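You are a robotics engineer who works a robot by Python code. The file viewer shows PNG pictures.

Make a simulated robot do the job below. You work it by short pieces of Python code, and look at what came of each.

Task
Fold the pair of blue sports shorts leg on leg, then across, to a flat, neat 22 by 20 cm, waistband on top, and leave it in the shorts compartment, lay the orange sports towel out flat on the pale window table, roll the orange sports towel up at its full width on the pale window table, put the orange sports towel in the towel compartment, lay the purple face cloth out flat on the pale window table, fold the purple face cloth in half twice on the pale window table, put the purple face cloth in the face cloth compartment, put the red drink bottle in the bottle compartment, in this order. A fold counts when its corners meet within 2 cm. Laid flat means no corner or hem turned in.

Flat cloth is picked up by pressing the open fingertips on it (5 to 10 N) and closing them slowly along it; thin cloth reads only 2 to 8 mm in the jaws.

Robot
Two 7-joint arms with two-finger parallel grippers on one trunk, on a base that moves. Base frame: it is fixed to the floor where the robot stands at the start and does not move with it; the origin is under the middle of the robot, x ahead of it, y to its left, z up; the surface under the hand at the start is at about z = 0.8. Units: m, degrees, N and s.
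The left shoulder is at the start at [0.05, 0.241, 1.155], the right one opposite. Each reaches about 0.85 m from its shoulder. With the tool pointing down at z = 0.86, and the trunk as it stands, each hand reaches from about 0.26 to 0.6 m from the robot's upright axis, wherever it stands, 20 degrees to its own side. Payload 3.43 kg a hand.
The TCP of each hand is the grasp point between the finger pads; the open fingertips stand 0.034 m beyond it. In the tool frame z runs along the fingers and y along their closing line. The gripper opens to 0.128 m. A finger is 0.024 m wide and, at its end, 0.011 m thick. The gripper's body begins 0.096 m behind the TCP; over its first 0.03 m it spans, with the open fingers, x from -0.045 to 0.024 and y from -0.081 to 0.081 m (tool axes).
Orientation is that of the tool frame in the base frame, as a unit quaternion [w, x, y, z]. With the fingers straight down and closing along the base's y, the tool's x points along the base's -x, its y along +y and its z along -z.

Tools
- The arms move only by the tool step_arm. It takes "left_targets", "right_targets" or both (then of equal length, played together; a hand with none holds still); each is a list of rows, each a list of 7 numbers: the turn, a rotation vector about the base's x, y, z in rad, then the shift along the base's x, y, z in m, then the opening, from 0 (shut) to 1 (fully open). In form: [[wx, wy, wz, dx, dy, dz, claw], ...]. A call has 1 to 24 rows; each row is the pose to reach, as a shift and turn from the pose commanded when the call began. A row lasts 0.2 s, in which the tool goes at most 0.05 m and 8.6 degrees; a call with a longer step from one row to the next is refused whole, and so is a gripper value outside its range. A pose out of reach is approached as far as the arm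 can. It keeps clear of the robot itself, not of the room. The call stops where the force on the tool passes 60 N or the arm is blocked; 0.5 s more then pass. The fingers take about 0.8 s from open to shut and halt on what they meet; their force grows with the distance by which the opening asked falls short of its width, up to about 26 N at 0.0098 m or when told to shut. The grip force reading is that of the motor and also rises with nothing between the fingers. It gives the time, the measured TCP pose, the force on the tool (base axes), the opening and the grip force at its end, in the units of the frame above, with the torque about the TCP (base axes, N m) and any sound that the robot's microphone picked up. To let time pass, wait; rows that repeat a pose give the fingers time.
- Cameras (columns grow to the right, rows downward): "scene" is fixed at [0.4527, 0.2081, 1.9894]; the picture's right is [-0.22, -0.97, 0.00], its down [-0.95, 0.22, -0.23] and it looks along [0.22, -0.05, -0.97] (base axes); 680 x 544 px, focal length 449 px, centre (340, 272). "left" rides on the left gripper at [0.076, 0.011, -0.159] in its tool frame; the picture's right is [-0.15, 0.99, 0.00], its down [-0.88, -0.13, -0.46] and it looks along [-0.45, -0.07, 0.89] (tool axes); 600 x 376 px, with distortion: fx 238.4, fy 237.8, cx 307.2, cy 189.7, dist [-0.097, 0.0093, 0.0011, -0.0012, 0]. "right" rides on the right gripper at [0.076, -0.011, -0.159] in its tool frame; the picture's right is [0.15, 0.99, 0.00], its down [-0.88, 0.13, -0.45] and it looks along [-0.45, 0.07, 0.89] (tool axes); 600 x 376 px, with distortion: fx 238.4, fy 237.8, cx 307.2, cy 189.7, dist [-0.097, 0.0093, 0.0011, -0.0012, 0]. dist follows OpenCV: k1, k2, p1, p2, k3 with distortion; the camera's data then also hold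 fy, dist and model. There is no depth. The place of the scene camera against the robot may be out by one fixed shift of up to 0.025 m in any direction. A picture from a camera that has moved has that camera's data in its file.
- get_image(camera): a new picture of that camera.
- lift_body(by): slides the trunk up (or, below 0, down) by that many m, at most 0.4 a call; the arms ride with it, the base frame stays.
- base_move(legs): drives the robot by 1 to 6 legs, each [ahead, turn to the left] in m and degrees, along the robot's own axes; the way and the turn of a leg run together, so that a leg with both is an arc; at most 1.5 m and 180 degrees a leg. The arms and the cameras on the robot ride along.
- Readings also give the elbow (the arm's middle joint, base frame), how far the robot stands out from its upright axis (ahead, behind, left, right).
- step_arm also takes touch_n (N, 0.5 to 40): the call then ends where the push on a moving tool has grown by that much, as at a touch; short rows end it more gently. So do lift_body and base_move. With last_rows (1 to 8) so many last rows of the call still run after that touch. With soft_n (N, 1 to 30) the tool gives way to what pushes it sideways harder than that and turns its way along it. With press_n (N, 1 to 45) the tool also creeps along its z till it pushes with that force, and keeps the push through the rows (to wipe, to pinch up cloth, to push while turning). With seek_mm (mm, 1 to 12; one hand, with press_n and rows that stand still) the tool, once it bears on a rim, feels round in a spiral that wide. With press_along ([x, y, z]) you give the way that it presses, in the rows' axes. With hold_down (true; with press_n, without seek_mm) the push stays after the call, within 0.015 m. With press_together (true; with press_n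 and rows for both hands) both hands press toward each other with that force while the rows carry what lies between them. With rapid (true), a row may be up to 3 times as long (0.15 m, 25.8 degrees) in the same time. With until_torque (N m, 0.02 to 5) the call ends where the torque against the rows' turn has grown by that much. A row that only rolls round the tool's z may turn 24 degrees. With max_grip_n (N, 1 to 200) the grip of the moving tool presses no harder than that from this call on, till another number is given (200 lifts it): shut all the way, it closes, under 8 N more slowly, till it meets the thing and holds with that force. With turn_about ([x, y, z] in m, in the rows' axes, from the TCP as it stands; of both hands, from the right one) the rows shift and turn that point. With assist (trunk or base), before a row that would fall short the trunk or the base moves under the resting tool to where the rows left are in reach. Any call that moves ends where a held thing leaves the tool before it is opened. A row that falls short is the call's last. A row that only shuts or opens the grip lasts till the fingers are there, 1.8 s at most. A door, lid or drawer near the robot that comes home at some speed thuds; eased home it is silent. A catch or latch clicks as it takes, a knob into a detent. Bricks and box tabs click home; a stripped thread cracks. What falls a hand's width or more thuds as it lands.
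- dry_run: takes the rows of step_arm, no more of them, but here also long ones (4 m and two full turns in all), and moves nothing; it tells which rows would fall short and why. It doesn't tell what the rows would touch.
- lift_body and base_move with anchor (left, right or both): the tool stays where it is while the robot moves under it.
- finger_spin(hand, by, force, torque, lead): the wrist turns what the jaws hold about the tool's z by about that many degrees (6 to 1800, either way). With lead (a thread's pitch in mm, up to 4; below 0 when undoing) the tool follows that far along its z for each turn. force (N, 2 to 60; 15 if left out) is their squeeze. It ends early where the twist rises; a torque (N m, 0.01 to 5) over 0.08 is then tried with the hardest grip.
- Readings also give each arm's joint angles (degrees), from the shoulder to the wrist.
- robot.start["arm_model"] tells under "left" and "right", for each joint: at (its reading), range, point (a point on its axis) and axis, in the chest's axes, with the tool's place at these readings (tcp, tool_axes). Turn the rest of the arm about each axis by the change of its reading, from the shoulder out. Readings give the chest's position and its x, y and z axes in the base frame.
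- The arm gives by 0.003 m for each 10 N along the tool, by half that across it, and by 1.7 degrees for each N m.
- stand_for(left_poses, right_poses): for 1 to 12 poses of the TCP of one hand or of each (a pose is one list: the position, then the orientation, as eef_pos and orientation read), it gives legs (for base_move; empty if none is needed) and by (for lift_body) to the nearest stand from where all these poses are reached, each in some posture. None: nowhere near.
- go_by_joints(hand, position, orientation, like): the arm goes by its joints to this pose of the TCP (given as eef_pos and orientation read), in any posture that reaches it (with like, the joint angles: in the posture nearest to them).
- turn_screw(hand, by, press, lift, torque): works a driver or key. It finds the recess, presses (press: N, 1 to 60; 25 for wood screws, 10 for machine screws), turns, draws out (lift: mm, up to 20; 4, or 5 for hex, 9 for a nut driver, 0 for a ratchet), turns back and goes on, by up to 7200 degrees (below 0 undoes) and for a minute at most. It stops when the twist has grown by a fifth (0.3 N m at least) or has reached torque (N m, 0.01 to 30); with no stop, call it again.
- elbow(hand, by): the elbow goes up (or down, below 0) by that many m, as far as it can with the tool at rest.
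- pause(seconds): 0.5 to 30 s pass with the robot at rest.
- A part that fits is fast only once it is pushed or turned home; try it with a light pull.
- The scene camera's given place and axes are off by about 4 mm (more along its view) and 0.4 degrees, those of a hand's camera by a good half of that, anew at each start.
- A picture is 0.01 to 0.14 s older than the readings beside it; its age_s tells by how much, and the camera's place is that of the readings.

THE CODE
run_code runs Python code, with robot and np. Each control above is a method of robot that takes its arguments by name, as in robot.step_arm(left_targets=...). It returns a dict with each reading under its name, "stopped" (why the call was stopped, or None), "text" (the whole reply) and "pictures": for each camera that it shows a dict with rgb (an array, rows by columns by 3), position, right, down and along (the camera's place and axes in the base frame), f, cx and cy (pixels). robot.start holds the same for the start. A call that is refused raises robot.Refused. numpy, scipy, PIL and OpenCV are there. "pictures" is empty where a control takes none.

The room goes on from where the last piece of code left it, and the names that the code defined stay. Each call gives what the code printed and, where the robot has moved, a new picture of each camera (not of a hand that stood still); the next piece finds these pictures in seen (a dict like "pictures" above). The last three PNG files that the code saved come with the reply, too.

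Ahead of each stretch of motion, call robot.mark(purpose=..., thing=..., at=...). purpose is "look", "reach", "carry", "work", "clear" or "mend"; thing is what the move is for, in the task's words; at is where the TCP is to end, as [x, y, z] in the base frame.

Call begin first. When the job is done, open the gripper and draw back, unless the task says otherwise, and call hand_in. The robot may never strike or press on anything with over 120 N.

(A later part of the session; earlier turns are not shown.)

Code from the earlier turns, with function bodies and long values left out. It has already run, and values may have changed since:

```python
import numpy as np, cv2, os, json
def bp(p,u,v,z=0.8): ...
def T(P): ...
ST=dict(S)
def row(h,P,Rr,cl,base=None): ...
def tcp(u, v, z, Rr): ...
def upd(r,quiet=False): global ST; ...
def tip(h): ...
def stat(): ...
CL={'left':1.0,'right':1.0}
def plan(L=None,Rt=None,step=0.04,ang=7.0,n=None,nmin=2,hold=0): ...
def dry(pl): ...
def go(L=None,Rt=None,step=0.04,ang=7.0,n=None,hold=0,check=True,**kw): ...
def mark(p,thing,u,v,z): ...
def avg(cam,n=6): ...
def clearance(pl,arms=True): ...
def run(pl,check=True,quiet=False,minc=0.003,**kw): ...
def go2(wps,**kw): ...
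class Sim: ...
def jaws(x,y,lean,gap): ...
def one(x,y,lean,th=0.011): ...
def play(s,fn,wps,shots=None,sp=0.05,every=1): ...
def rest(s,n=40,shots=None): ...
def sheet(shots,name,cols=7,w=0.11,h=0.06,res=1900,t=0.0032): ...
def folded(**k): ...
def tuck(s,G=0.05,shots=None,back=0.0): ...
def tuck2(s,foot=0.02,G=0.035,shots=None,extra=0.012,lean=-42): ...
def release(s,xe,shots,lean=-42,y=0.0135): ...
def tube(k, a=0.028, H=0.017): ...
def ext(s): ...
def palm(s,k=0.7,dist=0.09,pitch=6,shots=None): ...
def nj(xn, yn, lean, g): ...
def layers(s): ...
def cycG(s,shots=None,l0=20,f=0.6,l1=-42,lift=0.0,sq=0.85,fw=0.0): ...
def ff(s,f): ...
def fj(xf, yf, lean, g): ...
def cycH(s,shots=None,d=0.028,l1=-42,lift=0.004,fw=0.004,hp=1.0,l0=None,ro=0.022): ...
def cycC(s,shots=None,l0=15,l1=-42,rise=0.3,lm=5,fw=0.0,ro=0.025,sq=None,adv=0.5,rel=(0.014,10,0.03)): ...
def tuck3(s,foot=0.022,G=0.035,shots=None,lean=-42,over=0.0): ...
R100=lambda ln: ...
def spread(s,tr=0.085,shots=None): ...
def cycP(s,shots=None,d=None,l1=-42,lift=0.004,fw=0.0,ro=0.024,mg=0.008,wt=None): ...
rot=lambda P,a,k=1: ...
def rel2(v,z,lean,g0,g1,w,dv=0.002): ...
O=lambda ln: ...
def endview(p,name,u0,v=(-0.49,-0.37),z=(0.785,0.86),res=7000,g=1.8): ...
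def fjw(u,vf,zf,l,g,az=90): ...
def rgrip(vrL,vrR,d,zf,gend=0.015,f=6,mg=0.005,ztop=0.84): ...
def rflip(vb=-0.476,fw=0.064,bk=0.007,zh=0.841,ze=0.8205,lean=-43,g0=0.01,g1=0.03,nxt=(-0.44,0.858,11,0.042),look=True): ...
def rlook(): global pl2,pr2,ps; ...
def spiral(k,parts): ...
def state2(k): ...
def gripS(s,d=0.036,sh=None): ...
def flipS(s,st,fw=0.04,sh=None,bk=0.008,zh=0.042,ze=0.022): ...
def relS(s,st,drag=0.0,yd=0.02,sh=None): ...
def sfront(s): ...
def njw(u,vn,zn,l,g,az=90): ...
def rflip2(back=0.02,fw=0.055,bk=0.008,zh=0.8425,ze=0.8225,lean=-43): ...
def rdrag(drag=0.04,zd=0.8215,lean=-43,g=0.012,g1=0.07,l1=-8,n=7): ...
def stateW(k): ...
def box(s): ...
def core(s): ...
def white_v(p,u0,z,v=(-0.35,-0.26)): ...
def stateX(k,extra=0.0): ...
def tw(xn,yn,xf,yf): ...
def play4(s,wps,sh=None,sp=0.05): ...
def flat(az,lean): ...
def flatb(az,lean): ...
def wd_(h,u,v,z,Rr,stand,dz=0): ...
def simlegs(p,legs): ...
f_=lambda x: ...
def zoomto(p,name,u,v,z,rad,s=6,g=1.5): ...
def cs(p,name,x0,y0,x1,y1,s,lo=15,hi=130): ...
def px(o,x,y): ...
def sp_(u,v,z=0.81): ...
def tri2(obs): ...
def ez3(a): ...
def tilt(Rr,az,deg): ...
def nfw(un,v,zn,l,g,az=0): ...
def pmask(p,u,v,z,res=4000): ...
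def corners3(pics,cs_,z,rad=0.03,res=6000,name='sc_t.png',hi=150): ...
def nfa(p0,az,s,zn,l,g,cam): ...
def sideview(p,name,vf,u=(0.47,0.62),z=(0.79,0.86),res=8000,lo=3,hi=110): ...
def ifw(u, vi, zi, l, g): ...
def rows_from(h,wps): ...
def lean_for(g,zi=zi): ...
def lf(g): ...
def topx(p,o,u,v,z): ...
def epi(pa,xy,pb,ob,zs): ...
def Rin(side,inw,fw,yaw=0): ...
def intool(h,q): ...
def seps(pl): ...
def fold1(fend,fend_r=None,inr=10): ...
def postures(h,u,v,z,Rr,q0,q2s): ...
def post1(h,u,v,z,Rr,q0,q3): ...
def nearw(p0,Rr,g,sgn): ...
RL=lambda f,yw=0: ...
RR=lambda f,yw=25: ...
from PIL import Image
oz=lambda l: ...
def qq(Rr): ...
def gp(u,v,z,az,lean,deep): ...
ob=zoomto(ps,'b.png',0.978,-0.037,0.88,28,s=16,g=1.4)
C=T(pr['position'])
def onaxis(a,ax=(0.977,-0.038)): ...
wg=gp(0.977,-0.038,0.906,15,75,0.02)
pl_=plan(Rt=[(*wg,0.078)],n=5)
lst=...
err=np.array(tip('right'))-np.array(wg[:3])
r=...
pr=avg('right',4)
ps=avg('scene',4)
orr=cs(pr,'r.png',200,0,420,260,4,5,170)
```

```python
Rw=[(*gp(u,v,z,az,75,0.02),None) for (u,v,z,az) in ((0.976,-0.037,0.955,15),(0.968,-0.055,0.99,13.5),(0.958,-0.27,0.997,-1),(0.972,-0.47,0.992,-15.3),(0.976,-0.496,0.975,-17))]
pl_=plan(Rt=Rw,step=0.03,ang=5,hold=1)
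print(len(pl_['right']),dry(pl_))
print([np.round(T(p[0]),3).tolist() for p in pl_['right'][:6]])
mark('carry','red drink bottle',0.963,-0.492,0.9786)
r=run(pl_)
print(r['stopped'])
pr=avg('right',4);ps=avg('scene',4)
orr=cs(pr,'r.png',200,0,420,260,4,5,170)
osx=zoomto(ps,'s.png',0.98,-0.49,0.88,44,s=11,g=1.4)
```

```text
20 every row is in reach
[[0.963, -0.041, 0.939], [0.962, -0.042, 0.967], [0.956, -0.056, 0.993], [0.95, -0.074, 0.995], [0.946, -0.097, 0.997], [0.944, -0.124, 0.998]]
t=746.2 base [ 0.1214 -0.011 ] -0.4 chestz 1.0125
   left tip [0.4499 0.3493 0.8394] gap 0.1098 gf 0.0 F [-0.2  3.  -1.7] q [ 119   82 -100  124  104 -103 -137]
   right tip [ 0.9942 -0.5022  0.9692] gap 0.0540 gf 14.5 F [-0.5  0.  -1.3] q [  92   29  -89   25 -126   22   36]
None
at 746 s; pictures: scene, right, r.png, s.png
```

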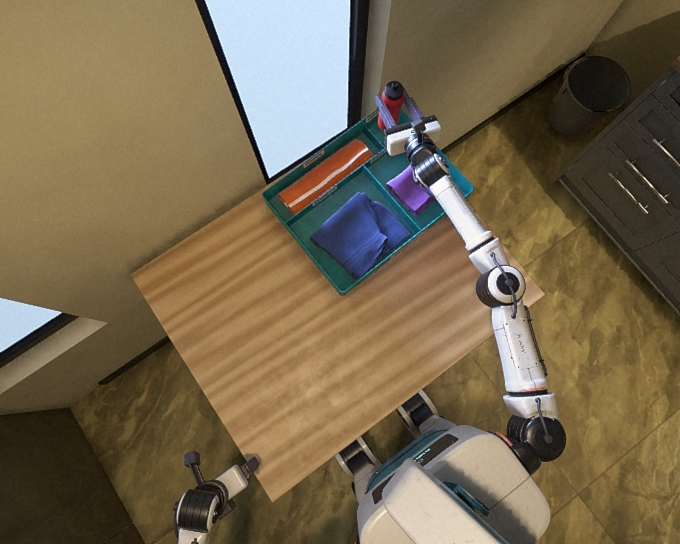

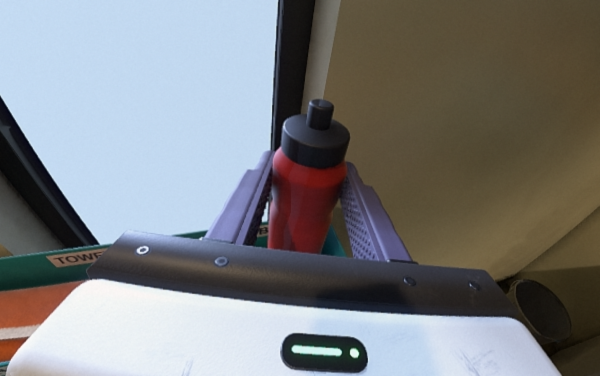

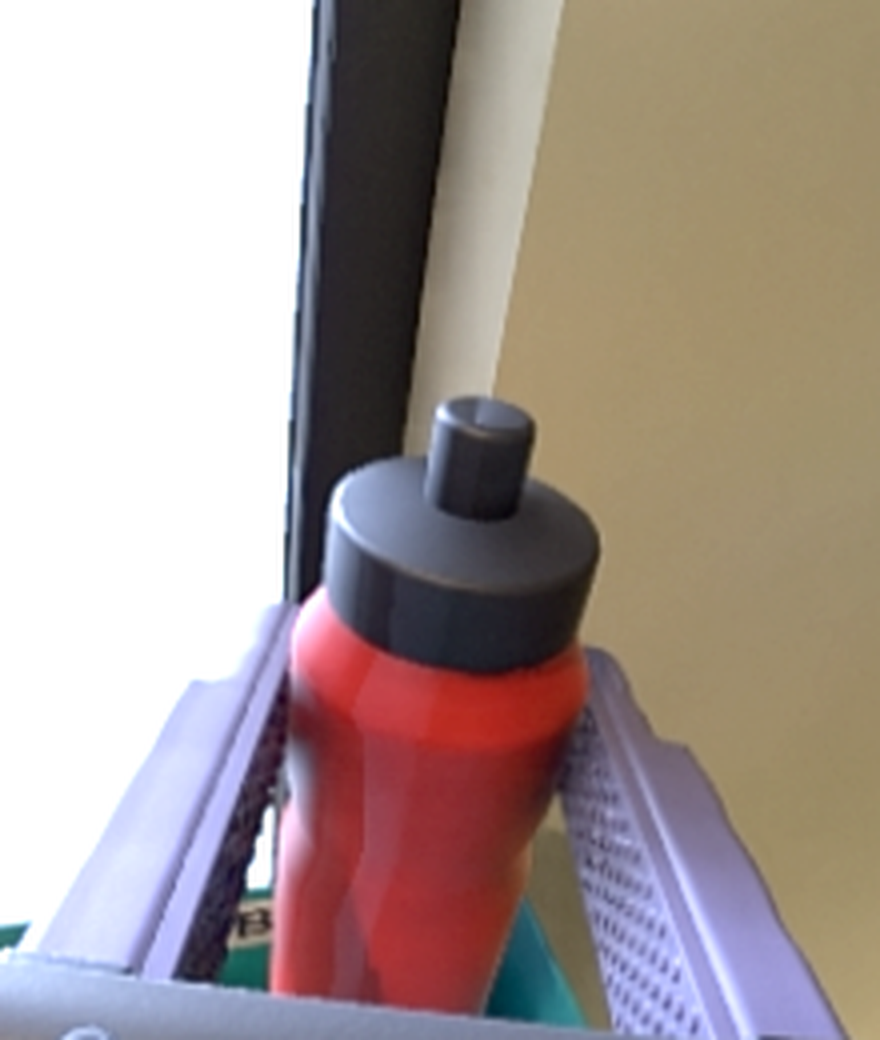

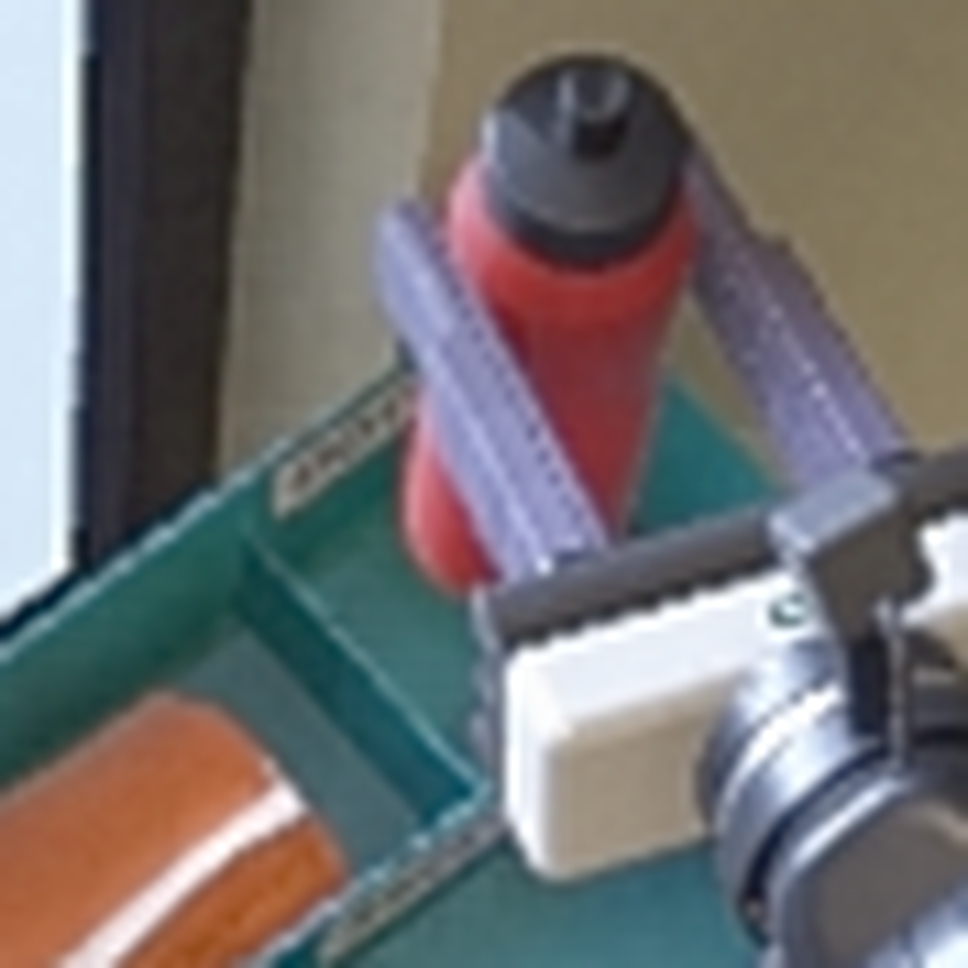

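```python
qn=T(bp(ps,*px(osx,595,88),1.033));print('bottle axis, scene',np.round(qn,4),'compartment middle, scene ~(0.986,-0.494)')
if abs(qn[0]-0.986)<0.012 and abs(qn[1]+0.494)<0.012:
    mark('carry','red drink bottle',0.963,-0.492,0.913)
    wa=gp(0.976,-0.496,0.918,-17,75,0.02)
    r=go(Rt=[(*wa,None)],n=5)
    if r is not None and not r['stopped']:
        r=upd(robot.step_arm(right_targets=[[0,0,0,0,0,-d,float(CL['right'])] for d in (0.003,0.005,0.007,0.008,0.009,0.010,0.011,0.011)],touch_n=5))
        print(r['stopped'])
pr=avg('right',4);ps=avg('scene',4)
orr=cs(pr,'r.png',200,0,420,260,4,5,170)
osx=zoomto(ps,'s.png',0.98,-0.49,0.88,44,s=11,g=1.4)
```

```text
bottle axis, scene [ 0.9862 -0.4931  1.033 ] compartment middle, scene ~(0.986,-0.494)
t=747.6 base [ 0.1214 -0.011 ] -0.4 chestz 1.0125
   left tip [0.4499 0.3493 0.8394] gap 0.1098 gf 0.0 F [-0.   3.  -1.6] q [ 119   82 -100  124  104 -103 -137]
   right tip [ 0.9952 -0.5017  0.9127] gap 0.0540 gf 14.9 F [-0.8  2.3 -1. ] q [  87   29  -89   25 -136   17   47]
t=749.3 base [ 0.1214 -0.011 ] -0.4 chestz 1.0125
   left tip [0.4496 0.3494 0.8395] gap 0.1098 gf 0.1 F [-0.2  3.  -1.6] q [ 119   82 -100  124  104 -103 -137]
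   right tip [ 0.9947 -0.5019  0.9044] gap 0.0540 gf 14.6 F [-0.1  0.1  2.8] q [  86   28  -89   24 -138   16   49]
None
at 749 s; pictures: scene, right, r.png, s.png
```

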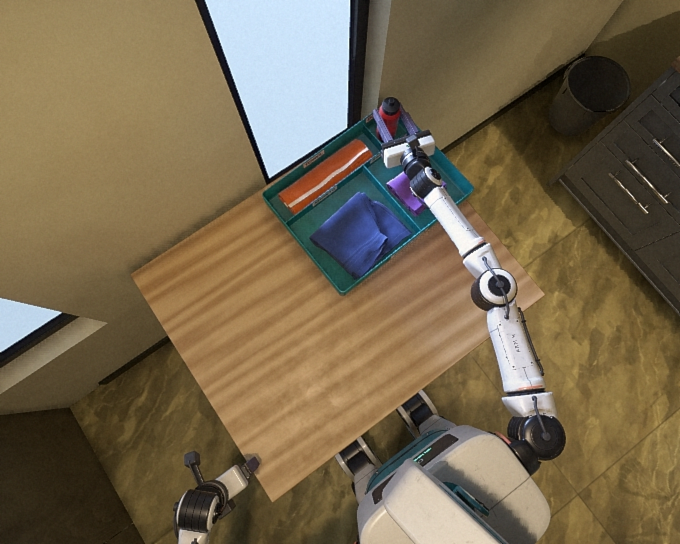

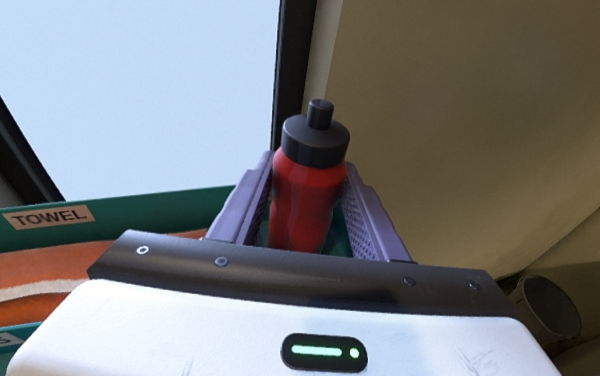

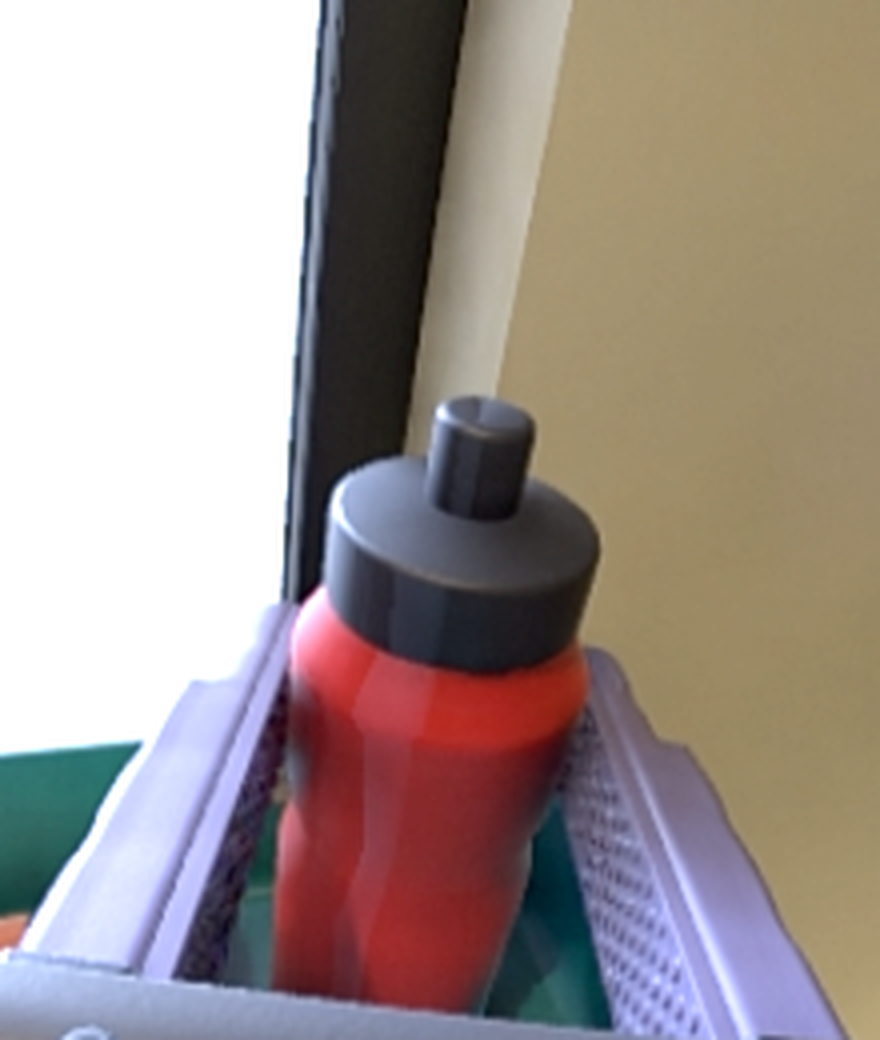

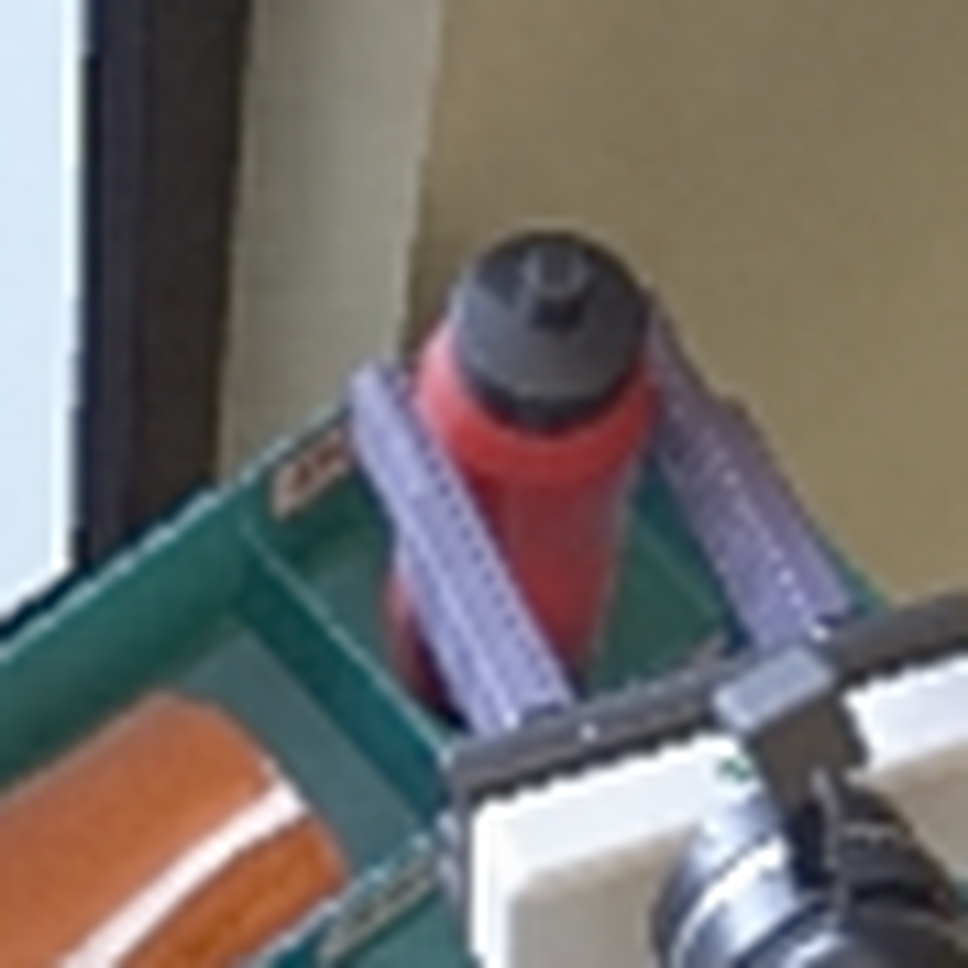

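```python
t0=np.array(tip('right'));ax=T(flat(-17,75).apply([0,0,1]))
mark('clear','red drink bottle',0.66,-0.41,0.99)
CL['right']=0.088/0.128
r=upd(robot.step_arm(right_targets=[[0,0,0,0,0,0.001*min(i+1,2),g/0.128] for i,g in enumerate((0.058,0.072,0.088))]))
if ST and tip('right') is not None:
    pl_=plan(Rt=[(*(t0-0.07*ax),flat(-17,74),0.095),(0.82,-0.45,0.95,flat(-14,64),0.11),(0.69,-0.415,0.965,flat(-6,50),0.12)],step=0.035,ang=6)
    d=dry(pl_);print(len(pl_['right']),d,clearance(pl_))
    r=run(pl_)
pr=avg('right',6);ps=avg('scene',8)
Image.fromarray(np.clip(pr['rgb'],0,255).astype(np.uint8)).crop((20,0,500,260)).resize((1440,780),Image.LANCZOS).save('r.png')
osx=zoomto(ps,'s.png',0.85,-0.33,0.83,115,s=5,g=1.3)
```

```text
t=750.2 base [ 0.1214 -0.011 ] -0.4 chestz 1.0124
   left tip [0.4498 0.3494 0.8395] gap 0.1098 gf 0.1 F [-0.1  3.1 -1.6] q [ 119   82 -100  124  104 -103 -137]
   right tip [ 0.9948 -0.5016  0.904 ] gap 0.0879 gf 0.0 F [-0.4  0.5 -1.5] q [  86   28  -89   24 -137   17   48]
10 every row is in reach (0.563, 0, (22, 36))
t=753.1 base [ 0.1214 -0.011 ] -0.4 chestz 1.0135
   left tip [0.4499 0.3493 0.8395] gap 0.1098 gf 0.1 F [ 0.6  0.9 -1.5] q [ 119   82 -101  124  104 -103 -137]
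   right tip [ 0.6896 -0.415   0.9649] gap 0.1209 gf 0.0 F [-0.1  1.1 -0.8] q [ 105   78  -83  113 -112   71   44]
at 753 s; pictures: scene, right, r.png, s.png
```

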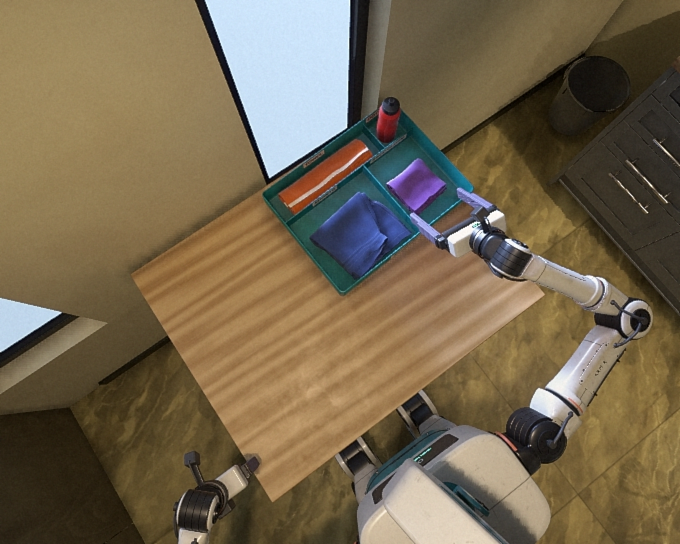

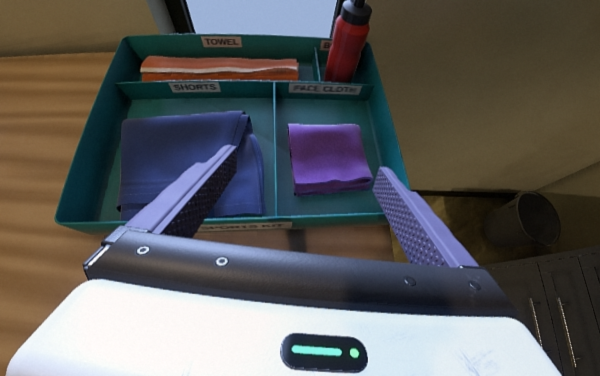

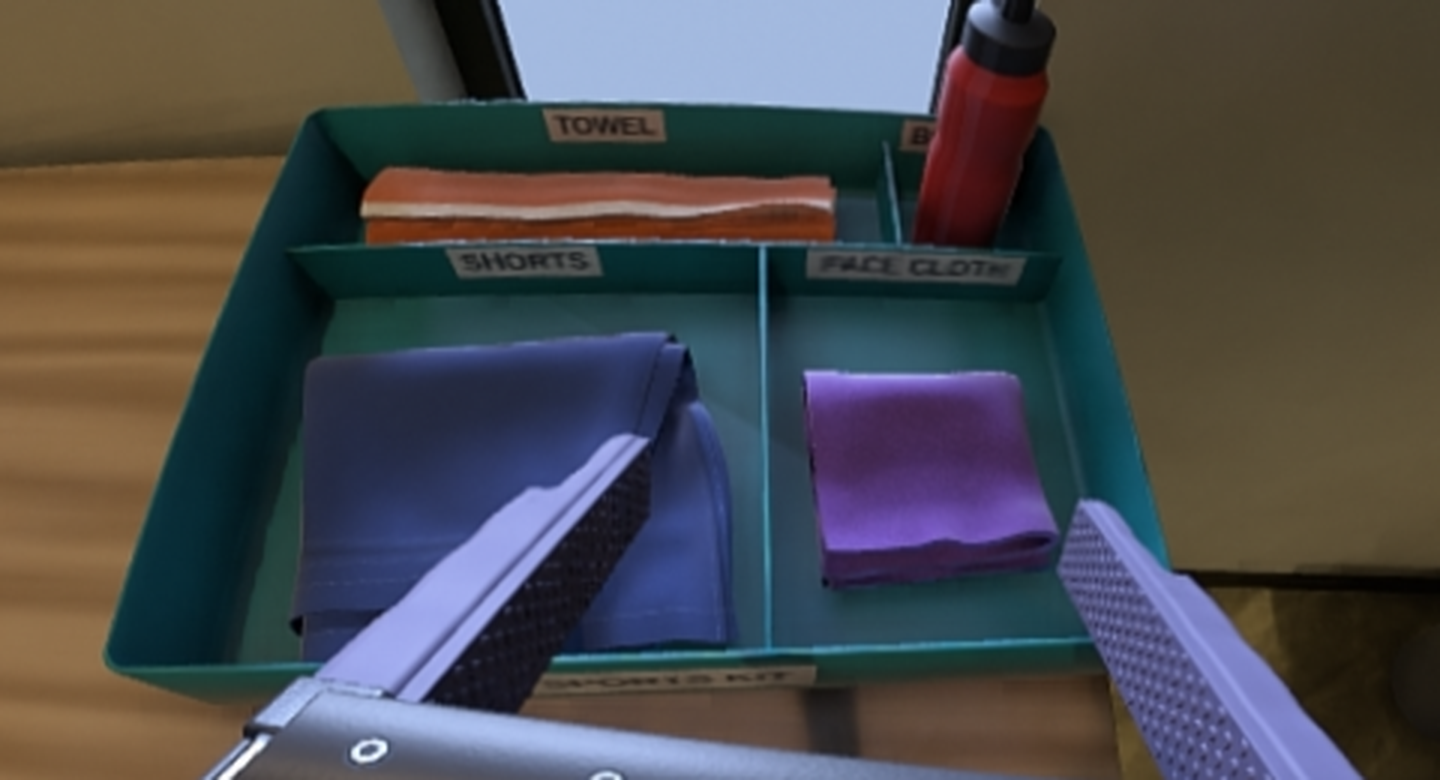

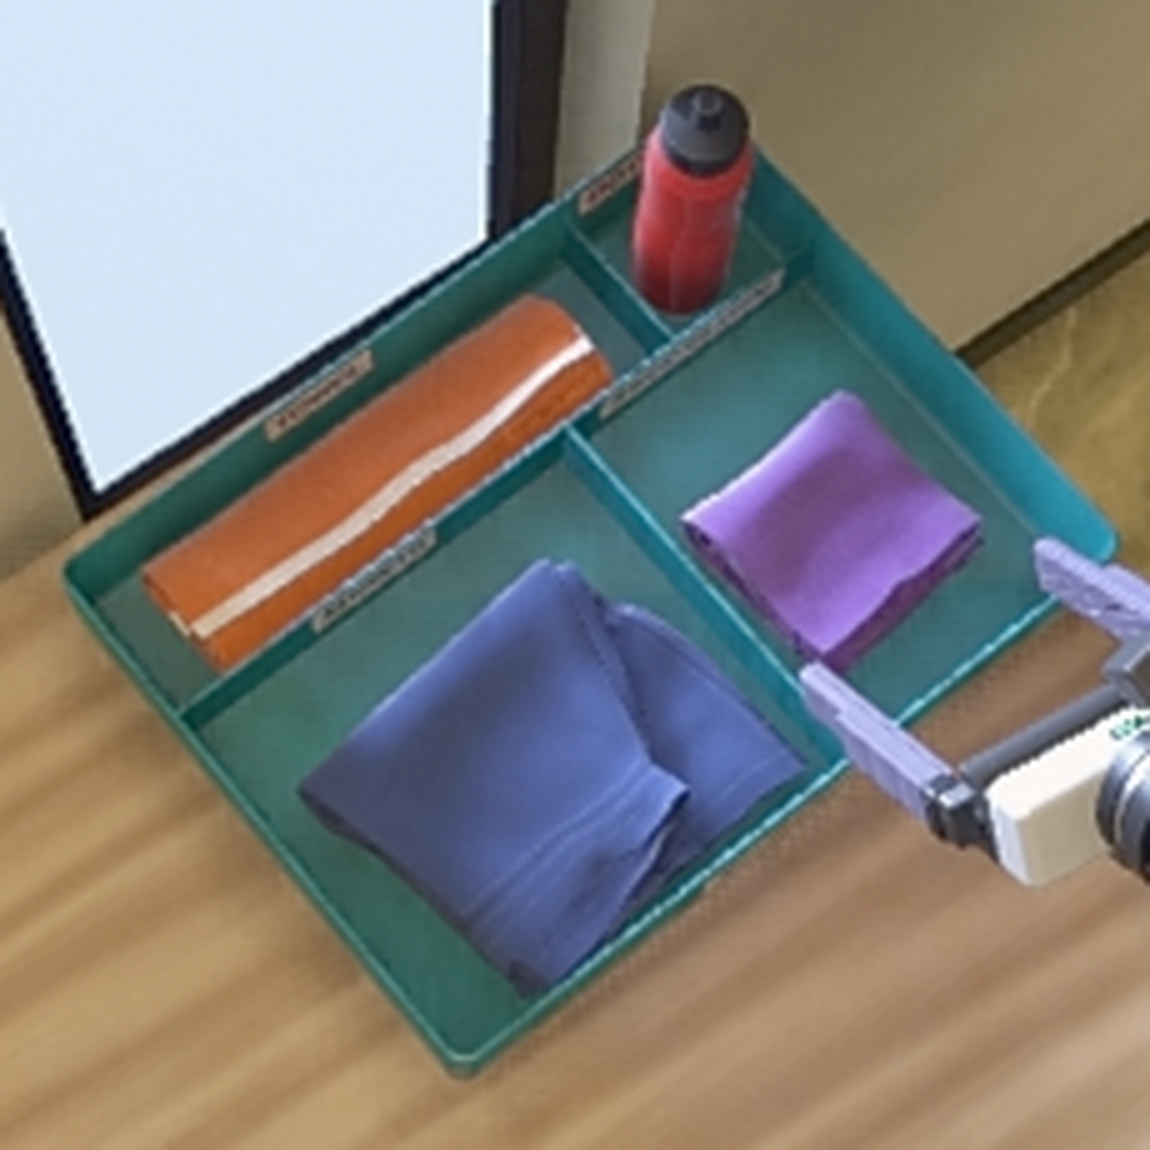

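```python
import cv2
def rect(pts,z):
    P=np.array([T(bp(ps,*px(osx,*a),z))[:2] for a in pts],np.float32)
    (c,(w,h),a)=cv2.minAreaRect(P*1000)
    return np.round(np.array(c)/1000,3),round(w/10,1),round(h/10,1),round(a,1)
print('shorts',rect([(298,793),(400,690),(545,558),(572,566),(620,603),(660,618),(808,765),(690,870),(525,998),(510,970),(330,832)],0.815))
print('towel',rect([(140,575),(530,295),(565,305),(612,372),(220,672)],0.835))
print('cloth',rect([(680,518),(842,390),(983,523),(975,545),(838,675),(812,660)],0.818))
o1=cs(pr,'r.png',280,115,385,205,10,5,120)
for nm,a in (('tray near-left',(460,1070)),('far-left',(66,572)),('near-right',(1118,548))):
    print(nm,np.round(T(bp(ps,*px(osx,*a),0.858)),3))
stat()
```

```text
shorts (array([ 0.776, -0.247]), 18.7, 21.7, 8.5)
towel (array([ 0.968, -0.272]), 7.2, 28.6, 3.2)
cloth (array([ 0.801, -0.461]), 12.6, 12.8, 7.4)
tray near-left [ 0.666 -0.107  0.858]
far-left [ 1.011 -0.092  0.858]
near-right [ 0.692 -0.563  0.858]
t=753.1 base [ 0.1214 -0.011 ] -0.4 chestz 1.0135
   left tip [0.4499 0.3493 0.8395] gap 0.1098 gf 0.1 F [ 0.6  0.9 -1.5] q [ 119   82 -101  124  104 -103 -137]
   right tip [ 0.6896 -0.415   0.9649] gap 0.1209 gf 0.0 F [-0.1  1.1 -0.8] q [ 105   78  -83  113 -112   71   44]
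at 753 s; pictures: r.png
```

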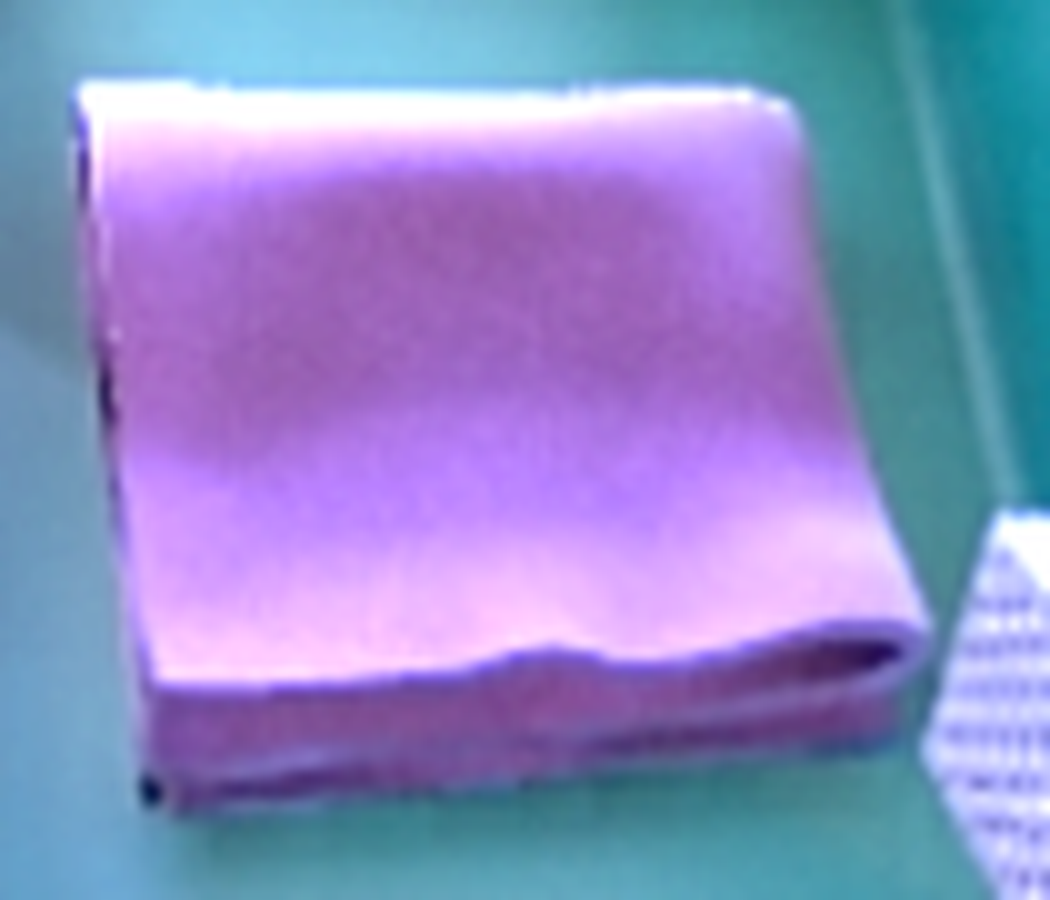

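Request:
hand_in()

```text
Handed in.
```

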